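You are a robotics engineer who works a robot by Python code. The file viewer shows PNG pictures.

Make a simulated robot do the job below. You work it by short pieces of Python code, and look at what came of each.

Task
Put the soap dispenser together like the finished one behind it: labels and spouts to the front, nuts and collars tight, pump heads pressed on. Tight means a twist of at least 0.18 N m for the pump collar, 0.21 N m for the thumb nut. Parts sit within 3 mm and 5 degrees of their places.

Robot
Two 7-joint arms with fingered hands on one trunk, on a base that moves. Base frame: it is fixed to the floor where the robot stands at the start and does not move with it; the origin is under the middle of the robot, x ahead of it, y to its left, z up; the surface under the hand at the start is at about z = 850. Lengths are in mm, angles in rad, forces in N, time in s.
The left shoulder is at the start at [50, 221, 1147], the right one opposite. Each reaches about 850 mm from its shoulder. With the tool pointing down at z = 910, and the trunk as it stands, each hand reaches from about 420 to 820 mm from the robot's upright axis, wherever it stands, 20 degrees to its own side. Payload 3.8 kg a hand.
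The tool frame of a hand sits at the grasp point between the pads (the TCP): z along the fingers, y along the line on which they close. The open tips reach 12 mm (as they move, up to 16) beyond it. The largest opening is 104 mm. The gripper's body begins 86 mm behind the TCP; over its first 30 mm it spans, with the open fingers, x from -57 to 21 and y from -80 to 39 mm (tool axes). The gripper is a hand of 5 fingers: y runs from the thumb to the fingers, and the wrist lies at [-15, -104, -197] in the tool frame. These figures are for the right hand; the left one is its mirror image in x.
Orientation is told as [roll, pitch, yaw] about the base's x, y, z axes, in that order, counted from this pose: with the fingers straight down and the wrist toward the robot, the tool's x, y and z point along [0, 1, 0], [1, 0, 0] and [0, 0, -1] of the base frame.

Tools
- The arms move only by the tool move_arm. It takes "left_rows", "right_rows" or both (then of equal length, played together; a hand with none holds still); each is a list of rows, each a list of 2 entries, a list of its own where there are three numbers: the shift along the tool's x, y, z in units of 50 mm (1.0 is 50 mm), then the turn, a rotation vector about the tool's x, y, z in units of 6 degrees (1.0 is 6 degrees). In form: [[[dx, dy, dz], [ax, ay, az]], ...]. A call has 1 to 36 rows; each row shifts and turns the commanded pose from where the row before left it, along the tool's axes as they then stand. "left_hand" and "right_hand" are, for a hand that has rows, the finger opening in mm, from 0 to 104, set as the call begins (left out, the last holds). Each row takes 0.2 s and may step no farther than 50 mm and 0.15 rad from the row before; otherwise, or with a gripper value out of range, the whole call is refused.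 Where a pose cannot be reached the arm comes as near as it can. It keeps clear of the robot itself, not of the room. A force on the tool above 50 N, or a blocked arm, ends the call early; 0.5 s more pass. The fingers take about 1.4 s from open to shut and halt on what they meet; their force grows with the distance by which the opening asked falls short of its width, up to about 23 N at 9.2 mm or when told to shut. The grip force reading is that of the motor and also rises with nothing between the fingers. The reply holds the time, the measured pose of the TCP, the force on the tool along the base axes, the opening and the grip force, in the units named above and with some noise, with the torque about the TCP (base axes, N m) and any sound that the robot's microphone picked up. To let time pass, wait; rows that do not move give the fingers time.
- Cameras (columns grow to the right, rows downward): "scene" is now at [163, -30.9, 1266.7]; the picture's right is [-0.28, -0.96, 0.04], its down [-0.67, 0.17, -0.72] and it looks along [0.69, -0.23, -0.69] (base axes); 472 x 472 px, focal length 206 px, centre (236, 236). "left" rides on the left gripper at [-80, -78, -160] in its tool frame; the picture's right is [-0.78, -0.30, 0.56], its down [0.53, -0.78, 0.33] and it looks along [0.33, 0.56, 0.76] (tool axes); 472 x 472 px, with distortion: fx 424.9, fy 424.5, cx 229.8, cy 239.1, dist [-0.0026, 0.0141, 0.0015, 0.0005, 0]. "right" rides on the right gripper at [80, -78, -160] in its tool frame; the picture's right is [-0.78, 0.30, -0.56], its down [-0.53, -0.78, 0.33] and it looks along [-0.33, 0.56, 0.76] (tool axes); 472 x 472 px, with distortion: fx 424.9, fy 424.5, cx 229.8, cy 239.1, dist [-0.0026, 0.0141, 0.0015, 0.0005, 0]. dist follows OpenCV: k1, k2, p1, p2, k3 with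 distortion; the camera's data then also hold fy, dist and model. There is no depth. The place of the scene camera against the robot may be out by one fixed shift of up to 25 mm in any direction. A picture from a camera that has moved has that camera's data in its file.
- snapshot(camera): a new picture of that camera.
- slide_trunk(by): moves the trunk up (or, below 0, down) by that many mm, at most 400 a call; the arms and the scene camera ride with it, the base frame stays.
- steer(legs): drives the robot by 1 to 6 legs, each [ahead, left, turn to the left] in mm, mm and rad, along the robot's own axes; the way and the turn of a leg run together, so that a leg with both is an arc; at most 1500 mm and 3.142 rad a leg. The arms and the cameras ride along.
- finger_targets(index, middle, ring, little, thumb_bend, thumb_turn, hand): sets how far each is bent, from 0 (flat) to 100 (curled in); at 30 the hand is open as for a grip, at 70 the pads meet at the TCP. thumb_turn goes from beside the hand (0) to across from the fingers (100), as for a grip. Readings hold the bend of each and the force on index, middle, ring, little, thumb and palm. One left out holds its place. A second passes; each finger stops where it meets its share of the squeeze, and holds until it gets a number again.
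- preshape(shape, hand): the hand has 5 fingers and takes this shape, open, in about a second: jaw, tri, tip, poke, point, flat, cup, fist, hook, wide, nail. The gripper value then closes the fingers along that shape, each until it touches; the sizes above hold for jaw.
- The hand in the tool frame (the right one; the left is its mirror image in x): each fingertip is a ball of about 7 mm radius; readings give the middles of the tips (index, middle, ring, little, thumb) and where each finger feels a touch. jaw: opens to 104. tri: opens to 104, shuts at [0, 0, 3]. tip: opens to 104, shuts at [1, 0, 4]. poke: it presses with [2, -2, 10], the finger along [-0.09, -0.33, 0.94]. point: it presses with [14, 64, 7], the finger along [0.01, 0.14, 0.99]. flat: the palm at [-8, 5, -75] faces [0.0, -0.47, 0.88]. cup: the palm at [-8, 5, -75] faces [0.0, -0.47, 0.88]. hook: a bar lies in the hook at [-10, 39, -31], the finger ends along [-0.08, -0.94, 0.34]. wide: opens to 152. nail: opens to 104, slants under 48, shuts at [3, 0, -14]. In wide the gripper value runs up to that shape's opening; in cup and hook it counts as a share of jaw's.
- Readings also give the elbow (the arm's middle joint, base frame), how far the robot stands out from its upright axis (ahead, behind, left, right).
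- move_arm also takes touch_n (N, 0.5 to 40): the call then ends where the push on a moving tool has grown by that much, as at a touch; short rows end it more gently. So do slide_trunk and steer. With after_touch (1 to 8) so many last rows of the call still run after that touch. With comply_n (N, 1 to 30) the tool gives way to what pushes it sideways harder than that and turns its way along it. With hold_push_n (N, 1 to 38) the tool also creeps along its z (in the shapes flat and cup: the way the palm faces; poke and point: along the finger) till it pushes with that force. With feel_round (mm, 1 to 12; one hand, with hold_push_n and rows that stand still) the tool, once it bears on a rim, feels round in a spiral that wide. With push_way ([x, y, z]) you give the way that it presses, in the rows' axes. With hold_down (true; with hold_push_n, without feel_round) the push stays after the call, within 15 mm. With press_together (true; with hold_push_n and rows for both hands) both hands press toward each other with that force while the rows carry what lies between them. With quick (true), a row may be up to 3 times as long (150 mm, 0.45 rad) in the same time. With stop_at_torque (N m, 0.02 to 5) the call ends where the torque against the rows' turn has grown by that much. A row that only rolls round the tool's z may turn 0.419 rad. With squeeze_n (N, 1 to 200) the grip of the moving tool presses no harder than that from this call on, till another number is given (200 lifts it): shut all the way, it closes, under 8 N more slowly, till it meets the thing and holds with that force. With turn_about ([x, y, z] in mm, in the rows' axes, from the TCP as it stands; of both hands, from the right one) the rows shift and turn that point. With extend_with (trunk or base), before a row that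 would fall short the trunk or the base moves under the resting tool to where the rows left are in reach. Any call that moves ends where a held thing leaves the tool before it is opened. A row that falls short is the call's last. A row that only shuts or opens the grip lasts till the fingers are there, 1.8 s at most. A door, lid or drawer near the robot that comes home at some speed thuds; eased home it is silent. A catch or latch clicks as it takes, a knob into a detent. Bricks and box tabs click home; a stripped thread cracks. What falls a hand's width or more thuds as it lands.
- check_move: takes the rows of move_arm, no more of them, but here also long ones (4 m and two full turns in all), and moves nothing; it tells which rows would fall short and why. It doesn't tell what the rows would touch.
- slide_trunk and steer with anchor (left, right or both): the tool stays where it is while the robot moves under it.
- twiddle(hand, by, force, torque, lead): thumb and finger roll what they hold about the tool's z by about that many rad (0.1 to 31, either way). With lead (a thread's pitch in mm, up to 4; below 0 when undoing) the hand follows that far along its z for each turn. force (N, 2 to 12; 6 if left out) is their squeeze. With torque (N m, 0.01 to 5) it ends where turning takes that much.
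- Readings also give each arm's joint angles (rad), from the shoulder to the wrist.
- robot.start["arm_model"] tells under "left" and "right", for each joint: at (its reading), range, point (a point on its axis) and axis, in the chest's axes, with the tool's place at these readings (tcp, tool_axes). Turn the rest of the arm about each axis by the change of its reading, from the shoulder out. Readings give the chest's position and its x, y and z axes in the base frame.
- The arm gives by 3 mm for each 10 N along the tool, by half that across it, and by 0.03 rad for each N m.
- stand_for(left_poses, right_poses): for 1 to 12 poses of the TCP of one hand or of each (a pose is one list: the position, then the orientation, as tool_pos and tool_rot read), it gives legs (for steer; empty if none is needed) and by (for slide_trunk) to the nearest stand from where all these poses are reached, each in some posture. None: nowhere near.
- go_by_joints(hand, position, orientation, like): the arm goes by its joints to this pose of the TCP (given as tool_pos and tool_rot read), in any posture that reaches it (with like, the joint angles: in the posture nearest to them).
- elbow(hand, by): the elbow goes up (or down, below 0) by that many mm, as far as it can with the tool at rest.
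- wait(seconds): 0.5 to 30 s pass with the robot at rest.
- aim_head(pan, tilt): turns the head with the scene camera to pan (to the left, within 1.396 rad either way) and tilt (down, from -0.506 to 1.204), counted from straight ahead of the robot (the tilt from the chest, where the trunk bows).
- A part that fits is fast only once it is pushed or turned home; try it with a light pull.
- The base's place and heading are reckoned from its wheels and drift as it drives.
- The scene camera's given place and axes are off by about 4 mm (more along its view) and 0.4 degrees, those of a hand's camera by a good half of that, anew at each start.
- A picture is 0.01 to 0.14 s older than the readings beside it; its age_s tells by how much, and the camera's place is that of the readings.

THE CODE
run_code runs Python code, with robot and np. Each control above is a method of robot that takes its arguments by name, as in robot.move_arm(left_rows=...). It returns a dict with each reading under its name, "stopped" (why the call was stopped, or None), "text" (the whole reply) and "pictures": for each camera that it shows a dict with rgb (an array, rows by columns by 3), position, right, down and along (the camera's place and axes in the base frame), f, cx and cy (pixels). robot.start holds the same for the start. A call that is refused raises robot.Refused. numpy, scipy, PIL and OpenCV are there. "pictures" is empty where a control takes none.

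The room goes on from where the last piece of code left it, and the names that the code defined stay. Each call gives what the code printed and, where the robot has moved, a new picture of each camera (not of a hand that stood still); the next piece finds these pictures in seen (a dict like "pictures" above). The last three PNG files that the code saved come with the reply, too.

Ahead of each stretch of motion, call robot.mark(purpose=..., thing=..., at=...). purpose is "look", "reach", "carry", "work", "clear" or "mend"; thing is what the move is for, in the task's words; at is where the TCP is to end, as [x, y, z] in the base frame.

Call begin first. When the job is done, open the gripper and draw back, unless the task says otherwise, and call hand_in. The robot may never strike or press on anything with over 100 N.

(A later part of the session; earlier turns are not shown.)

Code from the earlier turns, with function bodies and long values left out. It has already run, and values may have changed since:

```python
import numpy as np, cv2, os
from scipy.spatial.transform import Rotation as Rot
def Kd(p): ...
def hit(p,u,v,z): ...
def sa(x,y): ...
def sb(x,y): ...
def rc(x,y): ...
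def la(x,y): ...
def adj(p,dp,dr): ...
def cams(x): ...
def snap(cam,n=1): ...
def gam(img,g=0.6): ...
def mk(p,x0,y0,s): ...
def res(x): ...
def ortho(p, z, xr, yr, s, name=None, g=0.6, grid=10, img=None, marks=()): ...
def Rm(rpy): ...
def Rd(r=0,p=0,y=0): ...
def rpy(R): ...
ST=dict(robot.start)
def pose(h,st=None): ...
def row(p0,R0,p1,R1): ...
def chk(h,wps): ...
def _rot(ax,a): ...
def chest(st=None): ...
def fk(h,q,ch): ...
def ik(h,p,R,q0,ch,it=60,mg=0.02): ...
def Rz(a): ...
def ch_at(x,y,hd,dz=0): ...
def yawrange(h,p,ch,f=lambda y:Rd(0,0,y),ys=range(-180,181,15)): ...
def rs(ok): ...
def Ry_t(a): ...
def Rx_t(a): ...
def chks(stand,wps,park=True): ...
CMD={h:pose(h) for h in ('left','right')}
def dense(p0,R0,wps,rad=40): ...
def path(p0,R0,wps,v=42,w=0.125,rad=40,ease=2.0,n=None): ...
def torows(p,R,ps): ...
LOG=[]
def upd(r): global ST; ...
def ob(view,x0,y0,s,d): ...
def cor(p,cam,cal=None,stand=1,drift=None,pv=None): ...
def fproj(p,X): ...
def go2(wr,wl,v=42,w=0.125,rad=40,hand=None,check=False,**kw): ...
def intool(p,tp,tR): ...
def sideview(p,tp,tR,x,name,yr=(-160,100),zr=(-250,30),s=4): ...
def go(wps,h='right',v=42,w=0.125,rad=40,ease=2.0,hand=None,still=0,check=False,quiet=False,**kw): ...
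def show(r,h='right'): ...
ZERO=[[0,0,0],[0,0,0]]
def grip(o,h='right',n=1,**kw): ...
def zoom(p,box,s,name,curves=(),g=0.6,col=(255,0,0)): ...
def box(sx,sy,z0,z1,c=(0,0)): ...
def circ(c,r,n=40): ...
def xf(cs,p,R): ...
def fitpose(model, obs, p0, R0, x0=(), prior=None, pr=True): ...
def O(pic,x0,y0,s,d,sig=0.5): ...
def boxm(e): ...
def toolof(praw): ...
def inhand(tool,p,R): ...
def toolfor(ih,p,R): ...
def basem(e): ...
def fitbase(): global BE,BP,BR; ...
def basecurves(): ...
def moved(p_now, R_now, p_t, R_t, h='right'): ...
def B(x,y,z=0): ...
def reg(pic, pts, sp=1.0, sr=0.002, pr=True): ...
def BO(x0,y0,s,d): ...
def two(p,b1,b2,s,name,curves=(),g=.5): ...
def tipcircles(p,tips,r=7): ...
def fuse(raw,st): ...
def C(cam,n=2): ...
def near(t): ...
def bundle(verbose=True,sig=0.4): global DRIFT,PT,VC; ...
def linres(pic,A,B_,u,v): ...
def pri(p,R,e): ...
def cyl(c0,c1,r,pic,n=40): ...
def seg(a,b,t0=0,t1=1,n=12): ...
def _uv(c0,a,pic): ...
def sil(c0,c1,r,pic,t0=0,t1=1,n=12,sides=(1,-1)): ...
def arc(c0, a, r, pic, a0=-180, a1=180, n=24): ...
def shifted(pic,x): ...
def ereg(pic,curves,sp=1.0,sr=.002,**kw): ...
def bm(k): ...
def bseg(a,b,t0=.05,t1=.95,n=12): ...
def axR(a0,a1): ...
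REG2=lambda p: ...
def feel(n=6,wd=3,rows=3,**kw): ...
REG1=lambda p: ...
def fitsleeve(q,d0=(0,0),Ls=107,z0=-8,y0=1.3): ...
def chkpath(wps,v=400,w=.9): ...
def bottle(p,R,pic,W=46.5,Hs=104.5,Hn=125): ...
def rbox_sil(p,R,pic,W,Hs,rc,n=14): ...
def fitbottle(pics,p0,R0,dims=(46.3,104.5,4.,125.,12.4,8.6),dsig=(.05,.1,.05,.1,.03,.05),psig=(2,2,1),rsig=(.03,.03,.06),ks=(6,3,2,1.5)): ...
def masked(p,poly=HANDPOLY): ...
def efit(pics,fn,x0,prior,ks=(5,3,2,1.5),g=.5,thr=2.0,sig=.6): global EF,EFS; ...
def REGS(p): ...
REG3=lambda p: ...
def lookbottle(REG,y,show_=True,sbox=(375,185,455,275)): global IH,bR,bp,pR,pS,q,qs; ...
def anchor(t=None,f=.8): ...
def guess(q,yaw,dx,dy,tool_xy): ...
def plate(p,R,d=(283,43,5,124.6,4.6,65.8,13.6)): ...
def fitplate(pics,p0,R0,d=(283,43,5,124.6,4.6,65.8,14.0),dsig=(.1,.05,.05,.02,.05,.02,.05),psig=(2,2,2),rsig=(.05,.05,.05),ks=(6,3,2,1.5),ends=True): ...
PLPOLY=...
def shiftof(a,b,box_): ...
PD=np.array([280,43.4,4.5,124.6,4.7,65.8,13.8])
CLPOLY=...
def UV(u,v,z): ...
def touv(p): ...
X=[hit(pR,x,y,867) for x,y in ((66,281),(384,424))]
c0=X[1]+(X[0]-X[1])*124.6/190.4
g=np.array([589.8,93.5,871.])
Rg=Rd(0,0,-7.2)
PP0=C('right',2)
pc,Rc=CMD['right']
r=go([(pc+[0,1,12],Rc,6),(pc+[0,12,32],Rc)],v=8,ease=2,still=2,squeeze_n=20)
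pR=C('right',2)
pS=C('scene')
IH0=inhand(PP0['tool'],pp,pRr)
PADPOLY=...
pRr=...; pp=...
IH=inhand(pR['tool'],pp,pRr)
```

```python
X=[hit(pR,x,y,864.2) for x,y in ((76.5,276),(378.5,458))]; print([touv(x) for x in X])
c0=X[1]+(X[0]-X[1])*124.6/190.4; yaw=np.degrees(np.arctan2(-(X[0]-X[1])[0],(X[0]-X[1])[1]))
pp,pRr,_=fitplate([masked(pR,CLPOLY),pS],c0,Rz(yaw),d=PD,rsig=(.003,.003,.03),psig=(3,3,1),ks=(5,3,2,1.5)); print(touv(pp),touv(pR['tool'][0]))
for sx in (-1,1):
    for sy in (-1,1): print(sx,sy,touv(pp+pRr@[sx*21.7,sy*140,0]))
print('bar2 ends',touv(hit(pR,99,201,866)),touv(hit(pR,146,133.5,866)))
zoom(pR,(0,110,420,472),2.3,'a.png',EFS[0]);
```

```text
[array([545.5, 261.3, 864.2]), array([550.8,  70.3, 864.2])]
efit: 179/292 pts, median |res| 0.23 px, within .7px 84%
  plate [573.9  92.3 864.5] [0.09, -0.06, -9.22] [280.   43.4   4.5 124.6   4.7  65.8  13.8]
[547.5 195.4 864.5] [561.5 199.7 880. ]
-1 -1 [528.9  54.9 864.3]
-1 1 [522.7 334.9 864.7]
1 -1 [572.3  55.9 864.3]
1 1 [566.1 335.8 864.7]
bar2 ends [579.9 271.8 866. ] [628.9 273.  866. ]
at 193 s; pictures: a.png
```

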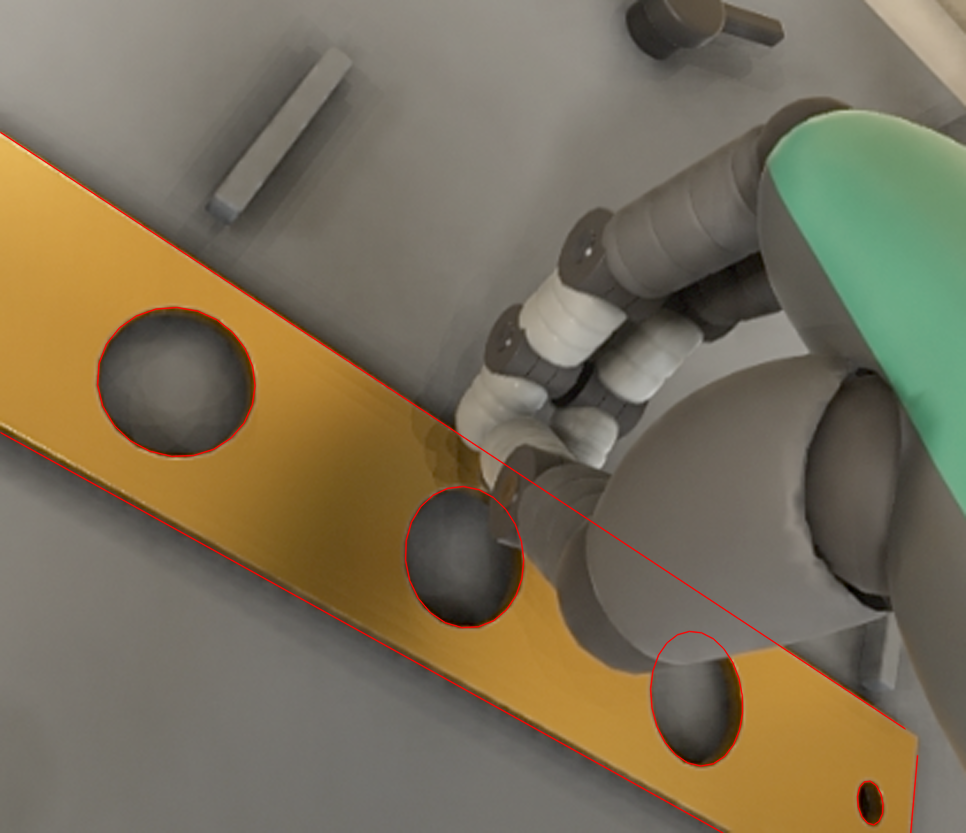

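```python
import inspect
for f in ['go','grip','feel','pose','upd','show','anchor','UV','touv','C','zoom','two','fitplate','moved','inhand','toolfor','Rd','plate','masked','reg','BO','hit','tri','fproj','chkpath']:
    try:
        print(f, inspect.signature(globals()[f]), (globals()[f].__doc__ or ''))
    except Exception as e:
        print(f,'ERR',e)
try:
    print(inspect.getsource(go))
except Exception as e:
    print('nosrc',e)
print(CMD)
print(ST.keys() if hasattr(ST,'keys') else ST)
print(ST['text'] if 'text' in ST else '')
from PIL import Image
ims=[robot.snapshot(camera=c)['pictures'][c]['rgb'] for c in ['scene','right','left']]
for c,i in zip(['scene','right','left'],ims):
    Image.fromarray(i).resize((944,944),Image.LANCZOS).save(f'/tmp/s_{c}.png')
```

```text
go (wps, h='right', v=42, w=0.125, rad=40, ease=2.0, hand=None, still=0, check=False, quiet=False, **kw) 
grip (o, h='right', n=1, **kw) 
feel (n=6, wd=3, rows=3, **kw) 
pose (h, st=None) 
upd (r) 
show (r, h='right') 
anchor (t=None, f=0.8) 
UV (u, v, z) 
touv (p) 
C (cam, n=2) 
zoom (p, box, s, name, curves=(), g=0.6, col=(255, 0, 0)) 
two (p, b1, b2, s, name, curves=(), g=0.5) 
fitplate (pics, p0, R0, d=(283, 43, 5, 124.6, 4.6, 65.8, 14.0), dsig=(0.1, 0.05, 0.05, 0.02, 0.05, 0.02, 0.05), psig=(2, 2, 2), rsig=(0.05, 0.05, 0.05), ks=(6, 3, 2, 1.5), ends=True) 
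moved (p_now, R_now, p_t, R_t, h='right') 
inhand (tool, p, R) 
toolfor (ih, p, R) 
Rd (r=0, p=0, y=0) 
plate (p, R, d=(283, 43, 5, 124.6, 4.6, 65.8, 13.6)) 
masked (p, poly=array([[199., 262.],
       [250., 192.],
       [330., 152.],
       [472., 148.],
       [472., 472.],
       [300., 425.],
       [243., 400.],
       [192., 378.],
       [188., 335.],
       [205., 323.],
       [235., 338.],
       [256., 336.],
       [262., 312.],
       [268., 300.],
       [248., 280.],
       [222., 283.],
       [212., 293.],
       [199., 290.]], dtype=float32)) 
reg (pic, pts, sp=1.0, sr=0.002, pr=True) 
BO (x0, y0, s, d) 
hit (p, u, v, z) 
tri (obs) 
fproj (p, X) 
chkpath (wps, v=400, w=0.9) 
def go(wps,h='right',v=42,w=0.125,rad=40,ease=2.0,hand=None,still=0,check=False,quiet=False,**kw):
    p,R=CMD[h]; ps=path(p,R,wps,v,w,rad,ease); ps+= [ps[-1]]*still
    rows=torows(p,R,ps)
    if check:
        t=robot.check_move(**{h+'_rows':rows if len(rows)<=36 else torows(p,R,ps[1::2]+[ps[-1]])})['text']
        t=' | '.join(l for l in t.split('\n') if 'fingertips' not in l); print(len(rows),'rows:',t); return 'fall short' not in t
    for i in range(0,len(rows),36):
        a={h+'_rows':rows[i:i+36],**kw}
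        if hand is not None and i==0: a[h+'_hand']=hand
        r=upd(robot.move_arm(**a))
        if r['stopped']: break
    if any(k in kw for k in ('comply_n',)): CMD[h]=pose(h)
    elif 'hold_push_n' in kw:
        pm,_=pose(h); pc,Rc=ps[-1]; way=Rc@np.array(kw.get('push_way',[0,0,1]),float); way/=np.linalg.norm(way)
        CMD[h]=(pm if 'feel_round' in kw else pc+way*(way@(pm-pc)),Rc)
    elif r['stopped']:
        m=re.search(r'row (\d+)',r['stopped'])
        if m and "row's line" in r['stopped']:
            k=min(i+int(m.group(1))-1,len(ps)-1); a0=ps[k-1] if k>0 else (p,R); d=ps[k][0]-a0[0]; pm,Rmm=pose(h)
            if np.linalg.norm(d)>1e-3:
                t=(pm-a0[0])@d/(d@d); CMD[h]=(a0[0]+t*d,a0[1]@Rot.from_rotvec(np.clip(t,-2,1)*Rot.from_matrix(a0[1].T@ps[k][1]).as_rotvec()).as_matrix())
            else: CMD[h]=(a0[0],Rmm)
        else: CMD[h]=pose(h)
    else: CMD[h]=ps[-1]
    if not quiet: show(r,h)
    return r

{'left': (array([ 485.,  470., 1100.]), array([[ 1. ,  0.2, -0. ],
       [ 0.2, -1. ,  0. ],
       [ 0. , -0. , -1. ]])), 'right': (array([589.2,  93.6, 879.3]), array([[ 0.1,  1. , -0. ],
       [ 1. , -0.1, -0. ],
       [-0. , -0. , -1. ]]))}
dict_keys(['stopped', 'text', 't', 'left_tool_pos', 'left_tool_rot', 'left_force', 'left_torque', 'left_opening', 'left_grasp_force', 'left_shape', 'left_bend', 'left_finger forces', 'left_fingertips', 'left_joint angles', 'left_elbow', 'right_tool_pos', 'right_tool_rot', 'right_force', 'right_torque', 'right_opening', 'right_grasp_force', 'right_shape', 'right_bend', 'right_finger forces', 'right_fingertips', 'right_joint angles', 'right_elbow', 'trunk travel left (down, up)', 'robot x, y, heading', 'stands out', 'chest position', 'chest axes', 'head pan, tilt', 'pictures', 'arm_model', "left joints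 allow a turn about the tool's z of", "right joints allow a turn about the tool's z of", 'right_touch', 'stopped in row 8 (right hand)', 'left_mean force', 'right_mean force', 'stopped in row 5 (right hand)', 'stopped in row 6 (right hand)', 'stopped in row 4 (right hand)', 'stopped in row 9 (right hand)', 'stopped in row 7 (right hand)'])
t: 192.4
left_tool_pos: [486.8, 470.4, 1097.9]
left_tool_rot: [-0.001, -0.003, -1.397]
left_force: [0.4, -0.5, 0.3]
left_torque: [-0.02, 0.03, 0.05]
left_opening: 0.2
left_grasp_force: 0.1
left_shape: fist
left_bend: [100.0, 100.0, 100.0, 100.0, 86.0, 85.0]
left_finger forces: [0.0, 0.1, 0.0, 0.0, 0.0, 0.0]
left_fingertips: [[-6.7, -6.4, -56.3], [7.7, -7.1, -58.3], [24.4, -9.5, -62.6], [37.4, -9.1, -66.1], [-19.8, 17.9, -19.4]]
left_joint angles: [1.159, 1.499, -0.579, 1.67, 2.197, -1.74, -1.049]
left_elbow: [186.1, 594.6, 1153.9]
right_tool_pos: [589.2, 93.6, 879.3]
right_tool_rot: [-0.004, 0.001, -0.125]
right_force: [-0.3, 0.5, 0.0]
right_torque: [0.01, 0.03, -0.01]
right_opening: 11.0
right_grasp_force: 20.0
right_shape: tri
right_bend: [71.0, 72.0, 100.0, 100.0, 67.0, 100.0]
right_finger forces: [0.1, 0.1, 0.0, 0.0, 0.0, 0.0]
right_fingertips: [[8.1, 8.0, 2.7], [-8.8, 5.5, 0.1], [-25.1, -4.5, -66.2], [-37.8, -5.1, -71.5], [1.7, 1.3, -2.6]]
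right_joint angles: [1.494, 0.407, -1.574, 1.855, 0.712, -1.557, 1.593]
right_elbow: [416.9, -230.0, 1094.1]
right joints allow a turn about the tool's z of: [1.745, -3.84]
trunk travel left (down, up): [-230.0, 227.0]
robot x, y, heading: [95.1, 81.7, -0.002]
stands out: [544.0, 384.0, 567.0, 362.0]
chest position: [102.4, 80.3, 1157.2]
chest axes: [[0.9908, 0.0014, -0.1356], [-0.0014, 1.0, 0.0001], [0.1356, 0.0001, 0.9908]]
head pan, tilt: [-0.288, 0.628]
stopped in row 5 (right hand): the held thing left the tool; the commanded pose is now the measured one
at 193 s; pictures: s_scene.png, s_right.png, s_left.png
```

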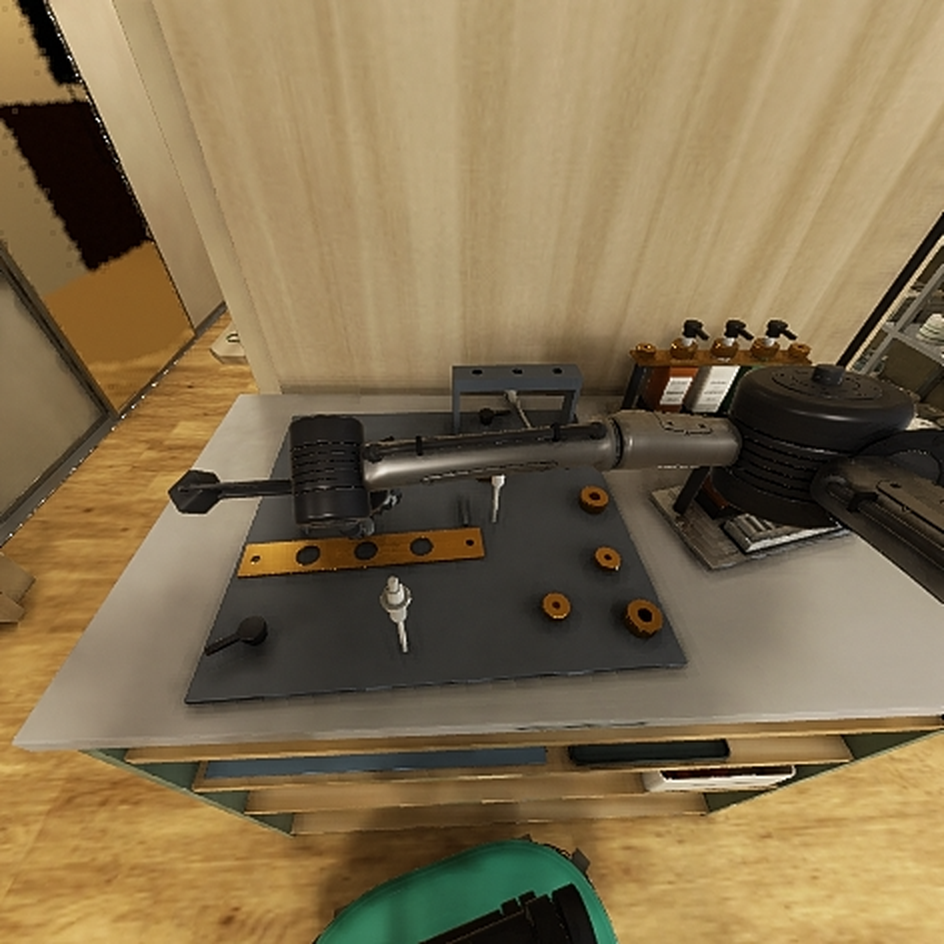

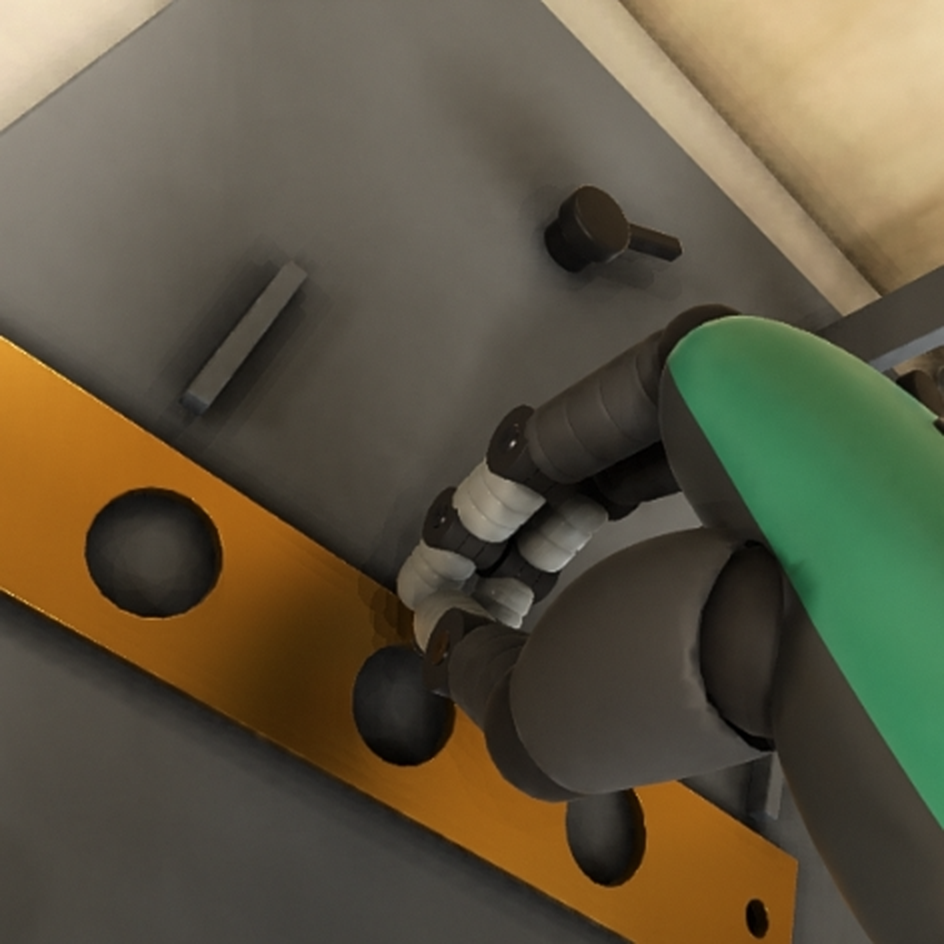

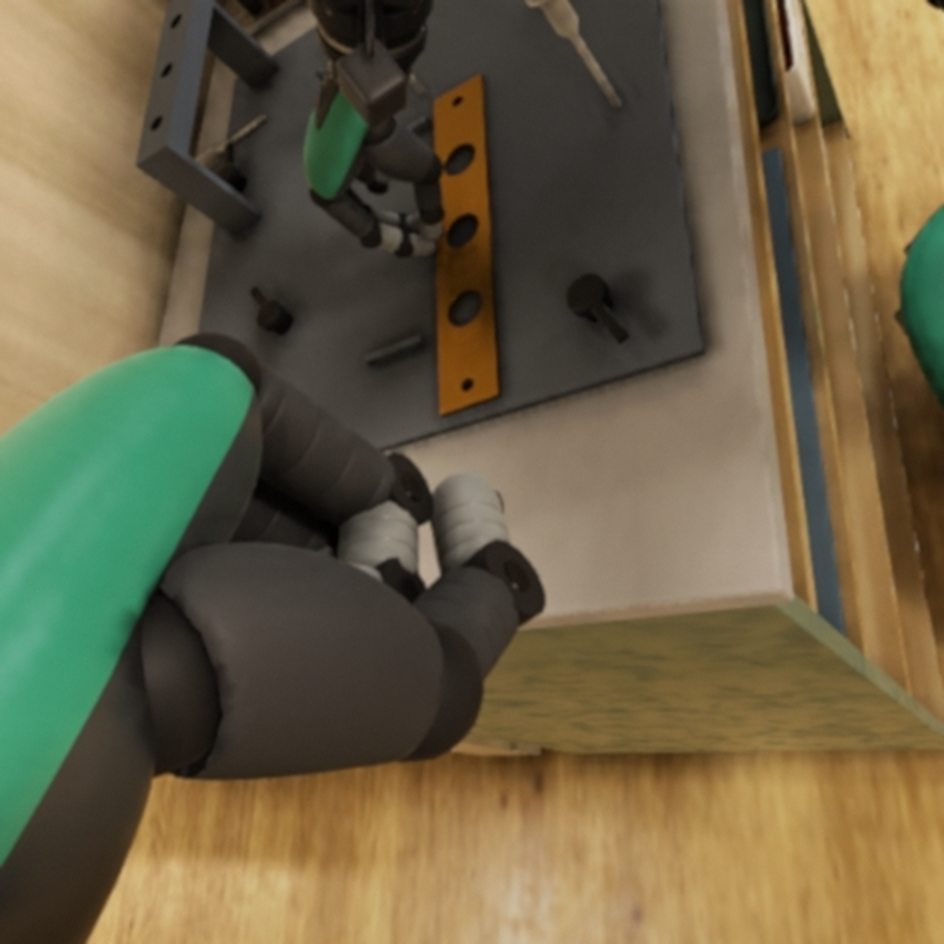

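```python
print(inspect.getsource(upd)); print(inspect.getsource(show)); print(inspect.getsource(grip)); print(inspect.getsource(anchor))
print(len(LOG), type(LOG[-1]))
for i,r in enumerate(LOG):
    if isinstance(r,dict) and r.get('t',0)>128:
        print(i,r['t'],r['right_shape'],np.round(r['right_tool_pos'],1),np.round(np.degrees(r['right_tool_rot']),1),'F',r['right_force'],'T',r['right_torque'],'op',r['right_opening'],'g',r['right_grasp_force'],'ff',r['right_finger forces'])
        print('     tips',[r['right_fingertips'][k] for k in (0,1,4)],'touch',r.get('right_touch'),'|',r['stopped'])
```

```text
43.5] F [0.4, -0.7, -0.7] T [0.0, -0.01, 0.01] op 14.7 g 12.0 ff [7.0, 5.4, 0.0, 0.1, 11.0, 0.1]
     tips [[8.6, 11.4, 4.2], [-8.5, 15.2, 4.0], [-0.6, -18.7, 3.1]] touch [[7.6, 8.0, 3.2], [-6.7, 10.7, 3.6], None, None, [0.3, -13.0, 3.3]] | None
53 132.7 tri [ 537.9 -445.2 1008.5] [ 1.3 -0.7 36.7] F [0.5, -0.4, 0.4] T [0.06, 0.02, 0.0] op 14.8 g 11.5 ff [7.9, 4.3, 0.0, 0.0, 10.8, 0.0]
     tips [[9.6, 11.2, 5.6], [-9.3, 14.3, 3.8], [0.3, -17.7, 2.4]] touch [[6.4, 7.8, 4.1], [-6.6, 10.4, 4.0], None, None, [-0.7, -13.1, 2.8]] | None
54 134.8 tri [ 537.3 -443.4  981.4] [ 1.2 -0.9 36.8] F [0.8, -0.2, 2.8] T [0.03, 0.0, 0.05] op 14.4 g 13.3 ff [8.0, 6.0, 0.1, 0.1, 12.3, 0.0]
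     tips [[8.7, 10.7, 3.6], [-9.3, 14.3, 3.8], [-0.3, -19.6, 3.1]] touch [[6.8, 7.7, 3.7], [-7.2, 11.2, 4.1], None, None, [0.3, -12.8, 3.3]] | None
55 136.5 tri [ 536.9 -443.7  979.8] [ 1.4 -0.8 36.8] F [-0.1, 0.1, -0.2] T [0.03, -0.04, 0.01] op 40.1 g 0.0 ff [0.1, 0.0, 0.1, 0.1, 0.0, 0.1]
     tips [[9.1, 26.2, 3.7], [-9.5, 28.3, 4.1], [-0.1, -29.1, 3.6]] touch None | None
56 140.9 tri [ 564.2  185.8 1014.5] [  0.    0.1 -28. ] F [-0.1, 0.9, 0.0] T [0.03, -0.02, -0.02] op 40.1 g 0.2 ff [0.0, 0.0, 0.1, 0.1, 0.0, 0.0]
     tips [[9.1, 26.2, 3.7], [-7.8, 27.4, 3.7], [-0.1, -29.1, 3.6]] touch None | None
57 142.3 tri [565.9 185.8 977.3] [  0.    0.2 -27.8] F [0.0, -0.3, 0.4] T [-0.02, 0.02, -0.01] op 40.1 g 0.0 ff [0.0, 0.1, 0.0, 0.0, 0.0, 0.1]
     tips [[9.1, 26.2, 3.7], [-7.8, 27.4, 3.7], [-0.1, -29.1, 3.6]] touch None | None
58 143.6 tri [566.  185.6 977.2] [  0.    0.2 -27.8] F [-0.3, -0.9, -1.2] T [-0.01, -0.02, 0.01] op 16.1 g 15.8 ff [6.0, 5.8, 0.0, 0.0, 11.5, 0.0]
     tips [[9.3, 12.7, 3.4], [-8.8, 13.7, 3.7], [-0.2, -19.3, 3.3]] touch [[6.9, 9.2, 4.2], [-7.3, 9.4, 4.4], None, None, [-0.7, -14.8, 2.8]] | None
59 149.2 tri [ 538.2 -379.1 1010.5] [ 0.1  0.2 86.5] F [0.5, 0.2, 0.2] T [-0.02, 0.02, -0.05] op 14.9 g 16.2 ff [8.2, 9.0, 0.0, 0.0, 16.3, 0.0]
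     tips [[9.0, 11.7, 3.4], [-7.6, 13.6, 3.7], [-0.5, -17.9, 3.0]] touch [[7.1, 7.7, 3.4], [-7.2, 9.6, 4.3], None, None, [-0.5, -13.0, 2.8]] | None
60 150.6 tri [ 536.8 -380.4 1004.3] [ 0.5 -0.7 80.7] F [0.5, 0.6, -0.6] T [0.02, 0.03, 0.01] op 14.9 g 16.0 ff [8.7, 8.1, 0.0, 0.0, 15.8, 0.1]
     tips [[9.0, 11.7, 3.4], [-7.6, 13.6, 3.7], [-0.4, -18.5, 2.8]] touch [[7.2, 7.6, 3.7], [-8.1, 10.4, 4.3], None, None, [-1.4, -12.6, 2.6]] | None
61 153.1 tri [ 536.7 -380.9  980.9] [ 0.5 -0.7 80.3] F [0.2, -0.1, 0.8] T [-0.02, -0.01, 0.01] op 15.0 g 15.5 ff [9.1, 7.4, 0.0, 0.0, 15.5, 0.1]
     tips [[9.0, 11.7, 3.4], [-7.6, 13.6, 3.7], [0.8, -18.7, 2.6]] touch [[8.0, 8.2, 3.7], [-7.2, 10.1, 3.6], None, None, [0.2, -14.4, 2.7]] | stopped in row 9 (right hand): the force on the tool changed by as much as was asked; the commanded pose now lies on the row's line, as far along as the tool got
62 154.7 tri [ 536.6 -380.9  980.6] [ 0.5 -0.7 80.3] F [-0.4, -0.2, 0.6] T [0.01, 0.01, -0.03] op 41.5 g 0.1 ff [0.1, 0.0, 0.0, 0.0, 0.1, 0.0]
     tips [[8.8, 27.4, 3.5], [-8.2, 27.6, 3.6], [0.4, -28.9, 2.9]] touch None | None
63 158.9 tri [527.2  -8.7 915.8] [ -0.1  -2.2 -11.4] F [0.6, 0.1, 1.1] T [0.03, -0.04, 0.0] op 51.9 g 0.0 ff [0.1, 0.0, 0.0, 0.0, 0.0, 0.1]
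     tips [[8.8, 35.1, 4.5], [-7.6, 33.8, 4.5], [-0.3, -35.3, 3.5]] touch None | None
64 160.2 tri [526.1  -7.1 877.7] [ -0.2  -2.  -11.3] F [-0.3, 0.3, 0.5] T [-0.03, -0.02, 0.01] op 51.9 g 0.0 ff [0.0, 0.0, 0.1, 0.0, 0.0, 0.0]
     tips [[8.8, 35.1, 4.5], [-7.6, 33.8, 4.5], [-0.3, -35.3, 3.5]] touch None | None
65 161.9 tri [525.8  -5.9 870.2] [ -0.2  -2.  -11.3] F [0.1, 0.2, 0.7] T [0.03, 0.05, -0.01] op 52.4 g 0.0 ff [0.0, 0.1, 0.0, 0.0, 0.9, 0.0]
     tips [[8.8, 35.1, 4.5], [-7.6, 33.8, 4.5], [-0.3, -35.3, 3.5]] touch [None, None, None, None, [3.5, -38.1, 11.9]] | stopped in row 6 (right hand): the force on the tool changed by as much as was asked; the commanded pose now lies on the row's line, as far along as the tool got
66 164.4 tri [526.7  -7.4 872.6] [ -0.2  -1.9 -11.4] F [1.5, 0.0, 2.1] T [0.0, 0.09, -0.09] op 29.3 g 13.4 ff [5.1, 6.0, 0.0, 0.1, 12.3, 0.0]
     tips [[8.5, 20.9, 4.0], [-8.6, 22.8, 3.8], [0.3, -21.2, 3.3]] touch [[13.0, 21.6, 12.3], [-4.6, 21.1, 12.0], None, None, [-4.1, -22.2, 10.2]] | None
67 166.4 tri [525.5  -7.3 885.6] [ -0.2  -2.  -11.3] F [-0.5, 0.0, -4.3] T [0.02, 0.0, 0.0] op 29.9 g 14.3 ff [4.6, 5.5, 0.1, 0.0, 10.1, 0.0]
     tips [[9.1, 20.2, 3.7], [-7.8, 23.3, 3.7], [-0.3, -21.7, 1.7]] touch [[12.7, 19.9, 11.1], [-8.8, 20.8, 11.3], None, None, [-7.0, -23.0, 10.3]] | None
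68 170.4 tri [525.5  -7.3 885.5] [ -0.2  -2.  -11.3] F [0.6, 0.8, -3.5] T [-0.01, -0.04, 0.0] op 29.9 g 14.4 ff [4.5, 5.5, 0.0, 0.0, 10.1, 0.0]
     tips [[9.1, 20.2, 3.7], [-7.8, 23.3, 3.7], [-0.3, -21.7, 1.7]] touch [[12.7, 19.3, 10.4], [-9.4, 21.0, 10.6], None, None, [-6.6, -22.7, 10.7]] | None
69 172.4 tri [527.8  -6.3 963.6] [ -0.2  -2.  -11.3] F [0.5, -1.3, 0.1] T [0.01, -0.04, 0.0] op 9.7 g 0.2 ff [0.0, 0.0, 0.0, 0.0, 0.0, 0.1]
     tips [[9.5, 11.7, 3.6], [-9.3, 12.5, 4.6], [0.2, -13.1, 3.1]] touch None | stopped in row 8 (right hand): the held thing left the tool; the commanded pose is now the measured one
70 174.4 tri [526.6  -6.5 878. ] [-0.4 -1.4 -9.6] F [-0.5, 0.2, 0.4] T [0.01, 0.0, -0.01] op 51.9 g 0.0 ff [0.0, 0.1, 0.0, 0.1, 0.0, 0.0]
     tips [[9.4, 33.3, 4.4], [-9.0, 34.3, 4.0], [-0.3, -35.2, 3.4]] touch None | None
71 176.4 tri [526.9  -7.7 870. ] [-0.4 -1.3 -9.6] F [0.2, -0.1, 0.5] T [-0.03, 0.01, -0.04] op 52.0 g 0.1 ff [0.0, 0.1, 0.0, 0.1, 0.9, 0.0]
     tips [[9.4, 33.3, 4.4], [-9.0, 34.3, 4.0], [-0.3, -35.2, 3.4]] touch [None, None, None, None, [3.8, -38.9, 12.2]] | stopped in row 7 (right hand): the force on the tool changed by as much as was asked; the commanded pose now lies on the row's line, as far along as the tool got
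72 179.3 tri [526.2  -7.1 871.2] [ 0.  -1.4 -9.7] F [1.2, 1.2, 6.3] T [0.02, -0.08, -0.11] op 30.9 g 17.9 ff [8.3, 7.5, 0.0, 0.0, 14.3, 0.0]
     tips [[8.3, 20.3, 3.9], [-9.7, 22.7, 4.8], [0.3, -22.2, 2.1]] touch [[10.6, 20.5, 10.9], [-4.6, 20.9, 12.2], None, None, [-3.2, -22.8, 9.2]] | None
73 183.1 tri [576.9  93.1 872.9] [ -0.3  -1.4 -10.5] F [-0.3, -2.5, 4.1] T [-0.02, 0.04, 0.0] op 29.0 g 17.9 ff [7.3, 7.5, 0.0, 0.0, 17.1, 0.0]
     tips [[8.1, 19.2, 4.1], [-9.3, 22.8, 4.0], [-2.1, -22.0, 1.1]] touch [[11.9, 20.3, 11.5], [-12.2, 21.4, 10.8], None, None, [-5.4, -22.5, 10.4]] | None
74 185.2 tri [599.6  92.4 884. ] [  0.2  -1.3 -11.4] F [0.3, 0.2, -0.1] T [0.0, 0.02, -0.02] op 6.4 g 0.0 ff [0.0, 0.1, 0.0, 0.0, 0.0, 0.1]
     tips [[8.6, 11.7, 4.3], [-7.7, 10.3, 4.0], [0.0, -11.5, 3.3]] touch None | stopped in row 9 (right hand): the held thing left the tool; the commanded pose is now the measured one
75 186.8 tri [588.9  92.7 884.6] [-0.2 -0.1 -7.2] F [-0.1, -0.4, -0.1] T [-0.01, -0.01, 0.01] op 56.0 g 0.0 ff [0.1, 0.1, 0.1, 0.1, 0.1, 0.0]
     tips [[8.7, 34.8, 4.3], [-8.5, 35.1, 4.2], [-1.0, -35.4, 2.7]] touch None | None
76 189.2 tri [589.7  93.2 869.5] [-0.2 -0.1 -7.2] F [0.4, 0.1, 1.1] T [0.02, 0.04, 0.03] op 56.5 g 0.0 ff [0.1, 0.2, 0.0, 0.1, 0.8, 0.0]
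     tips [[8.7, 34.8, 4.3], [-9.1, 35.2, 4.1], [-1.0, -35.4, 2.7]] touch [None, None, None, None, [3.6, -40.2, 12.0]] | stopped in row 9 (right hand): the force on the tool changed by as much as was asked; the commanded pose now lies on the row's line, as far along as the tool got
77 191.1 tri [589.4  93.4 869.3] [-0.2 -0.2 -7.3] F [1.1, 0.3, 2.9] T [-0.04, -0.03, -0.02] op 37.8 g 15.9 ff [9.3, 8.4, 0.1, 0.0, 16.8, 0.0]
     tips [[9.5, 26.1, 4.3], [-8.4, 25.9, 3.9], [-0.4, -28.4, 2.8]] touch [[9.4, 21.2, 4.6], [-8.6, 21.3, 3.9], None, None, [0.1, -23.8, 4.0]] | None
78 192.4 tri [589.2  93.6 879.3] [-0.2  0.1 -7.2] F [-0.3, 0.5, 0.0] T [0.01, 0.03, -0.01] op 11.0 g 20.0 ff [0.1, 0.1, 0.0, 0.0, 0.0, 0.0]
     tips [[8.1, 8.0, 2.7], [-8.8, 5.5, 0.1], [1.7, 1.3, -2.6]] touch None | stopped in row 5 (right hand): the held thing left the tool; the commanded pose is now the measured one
at 193 s; pictures: none, as the robot has not moved
```

```python
print(pp, np.degrees(Rot.from_matrix(pRr).as_euler('xyz')))
robot.mark(purpose='mend',thing='brass plate',at=[574,90,880])
r=upd(robot.preshape(shape='nail',hand='right')); show(r)
print(r['right_fingertips'], r['right_bend'])
Rg=Rd(0,0,-9.2)
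pg=np.array([pp[0],pp[1],879.5])-Rg@np.array([3,0,0])
r=go([(pg,Rg)],v=8,hand=48,still=3,squeeze_n=10)
print(r['right_fingertips'], r['right_bend'], r['right_opening'])
```

```text
[573.9  92.3 864.5] [ 0.1 -0.1 -9.2]
t 193.6 stop: None | pos [589.3, 93.7, 879.3] rpy [-0.2 -0.1 -7.2] cmd [589.2  93.6 879.3] F [0.1, 0.8, 0.8] T [0.04, 0.03, 0.02] open 95.1 gf 0.0 ff [0.0, 0.0, 0.0, 0.0, 0.1, 0.0]
[[2.2, 55.1, 3.7], [-9.2, -5.7, -44.1], [-25.2, -7.4, -56.5], [-36.6, -8.9, -61.9], [-0.6, -57.1, 2.0]] [32.0, 91.0, 95.0, 96.0, 33.0, 100.0]
t 195.7 stop: None | pos [573.0, 91.0, 879.4] rpy [-0.1 -0.1 -9.3] cmd [573.5  89.4 879.5] F [0.8, 0.1, -0.1] T [-0.01, 0.02, -0.01] open 48.7 gf 0.0 ff [0.0, 0.0, 0.1, 0.1, 0.0, 0.0]
    left_mean force : [-0.08, 0.18, -0.04]
    right_mean force : [0.39, 0.05, -0.21]
[[1.0, 31.3, -14.1], [-8.8, -3.6, -46.9], [-25.2, -7.4, -56.5], [-36.4, -7.6, -62.5], [1.7, -30.5, -13.9]] [60.0, 93.0, 96.0, 97.0, 39.0, 100.0] 48.7
at 196 s; pictures: scene, right
```

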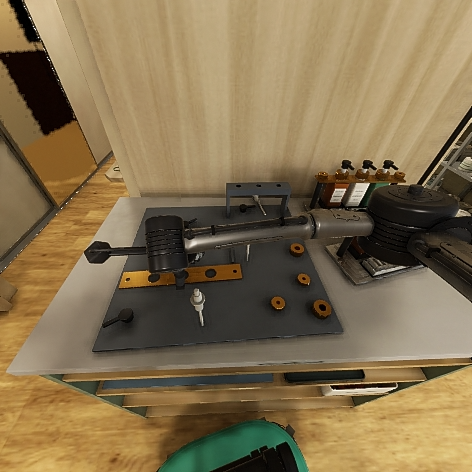

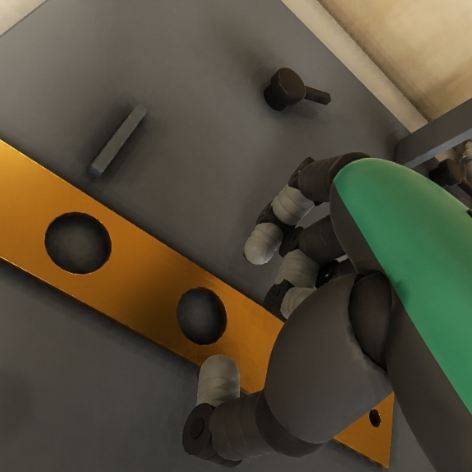

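```python
print(PD)
p=C('right',4)
NAILPOLY=np.array([[238,262],[255,210],[300,150],[472,140],[472,472],[400,472],[385,385],[330,440],[300,455],[240,472],[178,472],[178,410],[194,352],[240,350],[245,395],[262,380],[262,295],[275,268]],np.float32)
pm=masked(p,NAILPOLY)
res=fitplate([pm],pp,pRr,d=PD,psig=(3,3,0.5),rsig=(0.005,0.005,0.05))
print(res)
```

```text
[280.   43.4   4.5 124.6   4.7  65.8  13.8]
efit: 93/196 pts, median |res| 0.16 px, within .7px 99%
  plate [574.7  93.9 864.7] [0.1, -0.29, -9.2] [280.   43.4   4.5 124.6   4.7  65.8  13.8]
(array([574.7,  93.9, 864.7]), array([[ 1. ,  0.2, -0. ],
       [-0.2,  1. , -0. ],
       [ 0. ,  0. ,  1. ]]), array([280. ,  43.4,   4.5, 124.6,   4.7,  65.8,  13.8]))
at 196 s; pictures: none, as the robot has not moved
```

```python
pp,pRr,_=res
ih=inhand(p['tool'],pp,pRr); print(ih[0], Rot.from_matrix(ih[1]).as_euler('xyz',degrees=True))
tp,tR=p['tool']
print(tp, pose('right')[0])
tips=np.array(ST['right_fingertips'])
cur=[circ(tp+tR@tips[k],7,p['along']) if False else None for k in (0,4)]
for k in (0,4): print(fproj(p,(tp+tR@tips[k])[None]))
zoom(p,(160,210,340,410),5,'/tmp/z.png',curves=plate(pp,pRr,PD))
pl=C('left',4)
zoom(pl,(170,70,270,170),9,'/tmp/z2.png')
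```

```text
[ 3.   1.1 15.3] [-179.8    0.2   89.9]
[573.1  91.1 880. ] [573.   91.  879.4]
[[259.4 247.9]]
[[216.9 373.9]]
at 196 s; pictures: z.png, z2.png
```

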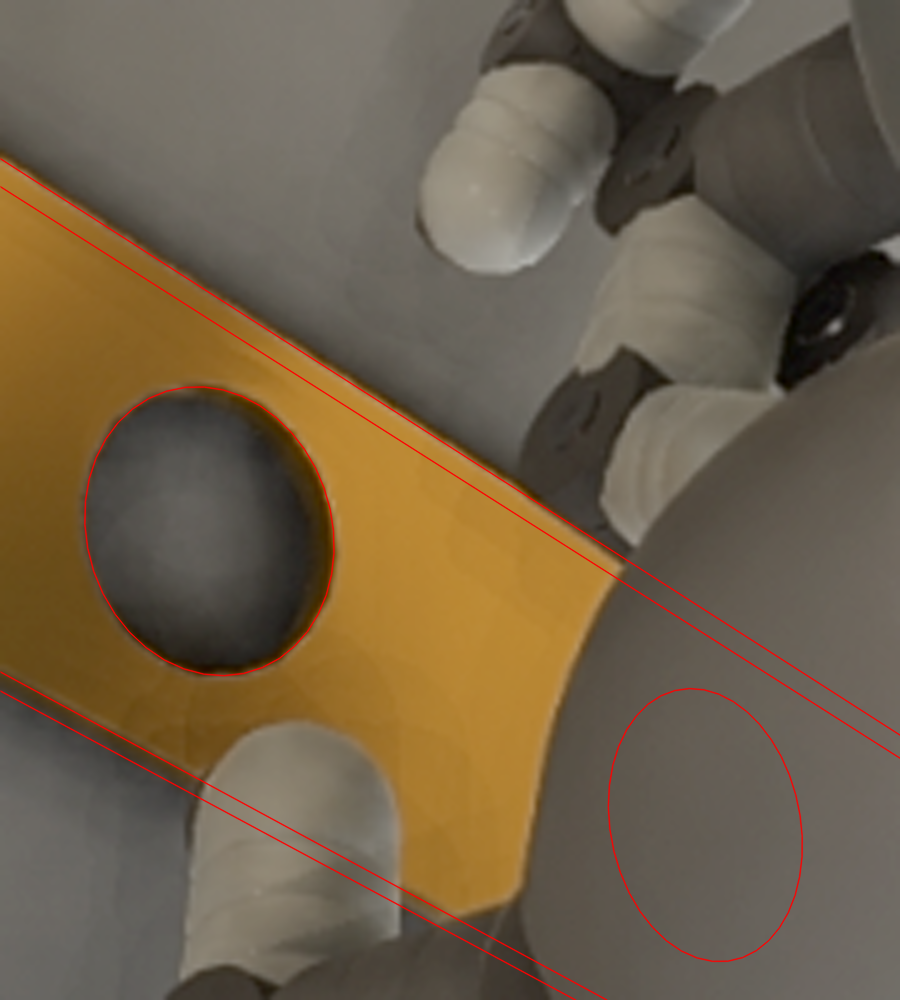

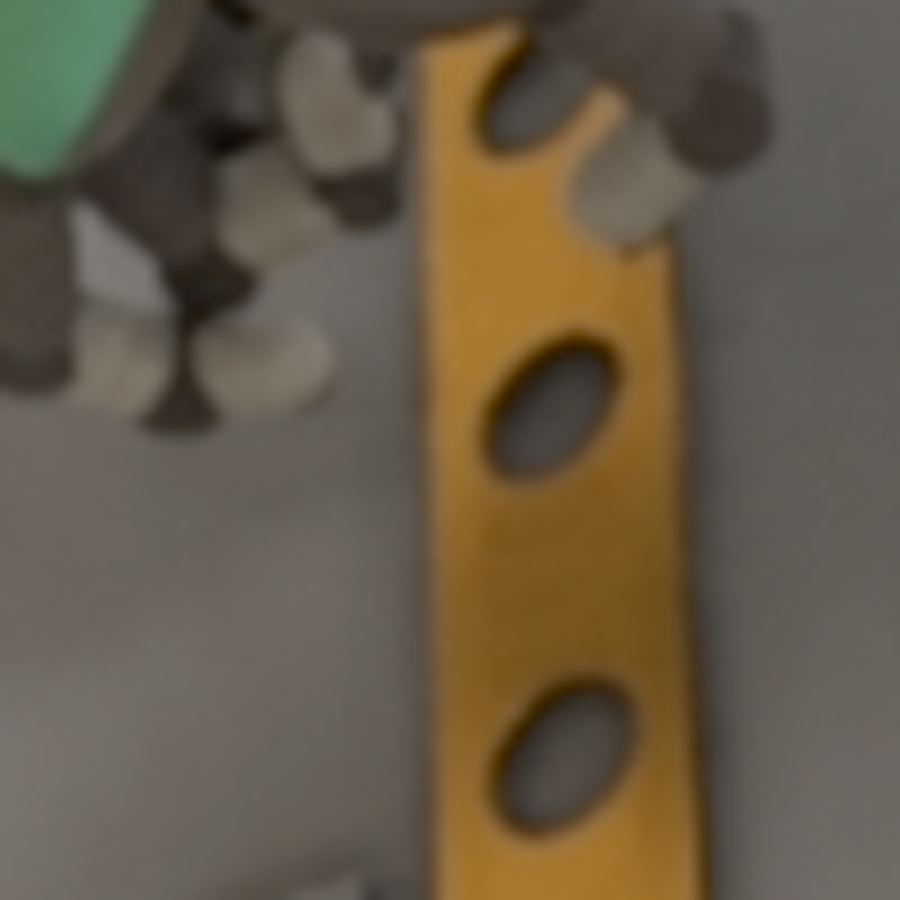

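```python
robot.mark(purpose='reach',thing='brass plate',at=[574.5,92,851])
c,Rc=CMD['right']
c2=c+Rc@np.array([1.6,0.7,0])
r=go([(np.r_[c2[:2],864],Rc),(np.r_[c2[:2],846],Rc)],v=5,rad=5,touch_n=2.5)
print(r['right_fingertips'],r.get('right_touch'))
p=C('right',4)
zoom(p,(160,210,340,410),5,'/tmp/z.png',curves=plate(pp,pRr,PD))
```

```text
t 198.0 stop: stopped in row 9 (right hand): the force on the tool changed by as much as was asked; the commanded pose now lies on the row's line, as far along as the tool got | pos [574.7, 92.2, 851.8] rpy [-0.1  0.  -9.3] cmd [574.4  90.8 851.8] F [0.4, 0.5, 1.1] T [-0.01, 0.02, 0.01] open 48.5 gf 0.0 ff [0.0, 0.0, 0.0, 0.1, 1.3, 0.0]
    right_touch : [None, None, None, None, [-3.0, -26.8, -6.4]]
[[1.0, 31.3, -14.1], [-8.8, -3.6, -46.9], [-24.7, -7.8, -55.2], [-36.4, -7.6, -62.5], [1.3, -32.5, -13.8]] [None, None, None, None, [-3.0, -26.8, -6.4]]
at 198 s; pictures: scene, right, z.png
```

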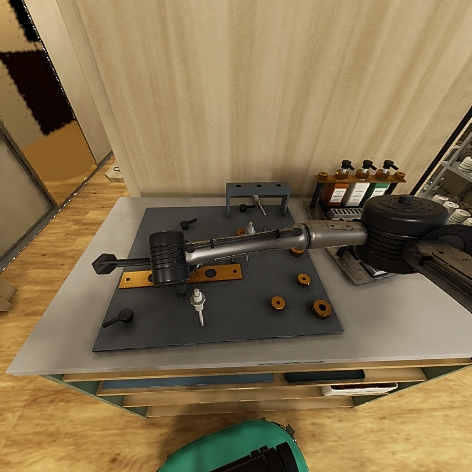

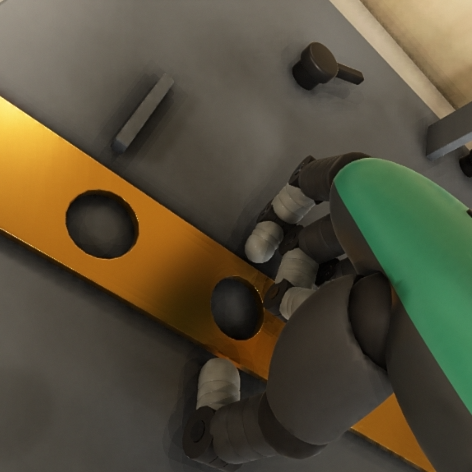

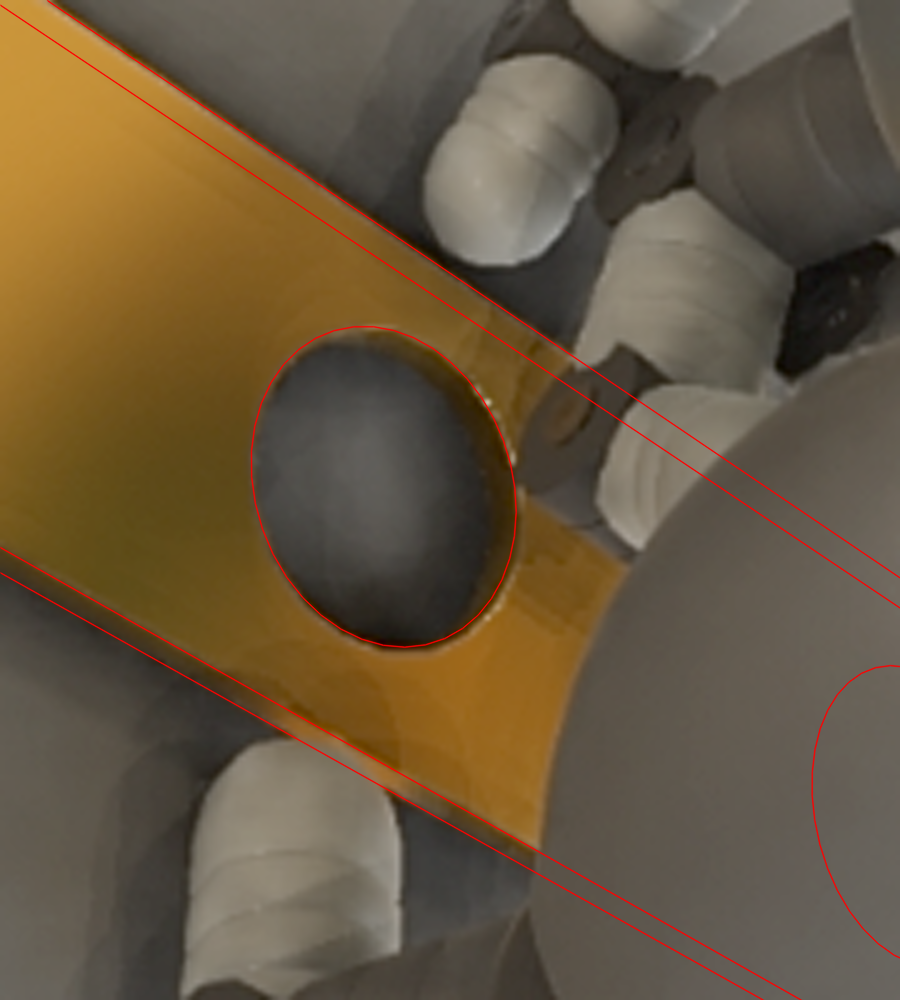

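```python
r=go([(CMD['right'][0],CMD['right'][1])],still=3,hold_push_n=3) if False else upd(robot.move_arm(right_rows=[ZERO]*3 if not isinstance(ZERO[0][0],list) else ZERO*3,hold_push_n=3))
show(r); print(r['right_fingertips'])
r=grip(0,n=1,hold_push_n=3,squeeze_n=10)
print(r['right_fingertips'],r.get('right_touch'))
CMD['right']=(np.r_[CMD['right'][0][:2],pose('right')[0][2]],CMD['right'][1])
p=C('right',4)
zoom(p,(160,210,340,410),5,'/tmp/z.png',curves=plate(pp,pRr,PD))
```

```text
t 198.9 stop: None | pos [574.6, 91.9, 851.7] rpy [-0.1 -0.1 -9.3] cmd [574.4  90.8 851.8] F [-0.3, 0.8, 3.5] T [0.04, 0.13, 0.0] open 48.5 gf 0.0 ff [0.1, 0.0, 0.0, 0.0, 3.1, 0.0]
    left_mean force : [0.09, -0.09, 0.07]
    right_mean force : [0.04, 0.1, 2.41]
    right_touch : [None, None, None, None, [-2.6, -26.7, -5.4]]
[[1.0, 31.3, -14.1], [-8.8, -3.6, -46.9], [-24.7, -7.8, -55.2], [-36.4, -7.6, -62.5], [1.3, -32.5, -13.8]]
t 200.0 stop: None | pos [574.4, 91.4, 852.6] rpy [-0.1 -0.1 -9.3] cmd [574.4  90.8 851.8] F [0.7, -0.2, 0.8] T [-0.01, 0.01, -0.02] open 40.5 gf 5.4 ff [4.3, 0.0, 0.0, 0.0, 3.1, 0.1]
    right_touch : [[0.7, 22.0, -10.9], None, None, None, [0.7, -21.9, -11.0]]
    tips [[2.7, 27.7, -13.9], [-8.0, -4.0, -51.2], [-25.1, -7.3, -59.2], [-36.0, -8.9, -64.8], [1.0, -26.1, -14.5]]
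[[2.7, 27.7, -13.9], [-8.0, -4.0, -51.2], [-25.1, -7.3, -59.2], [-36.0, -8.9, -64.8], [1.0, -26.1, -14.5]] [[0.7, 22.0, -10.9], None, None, None, [0.7, -21.9, -11.0]]
at 200 s; pictures: scene, right, z.png
```

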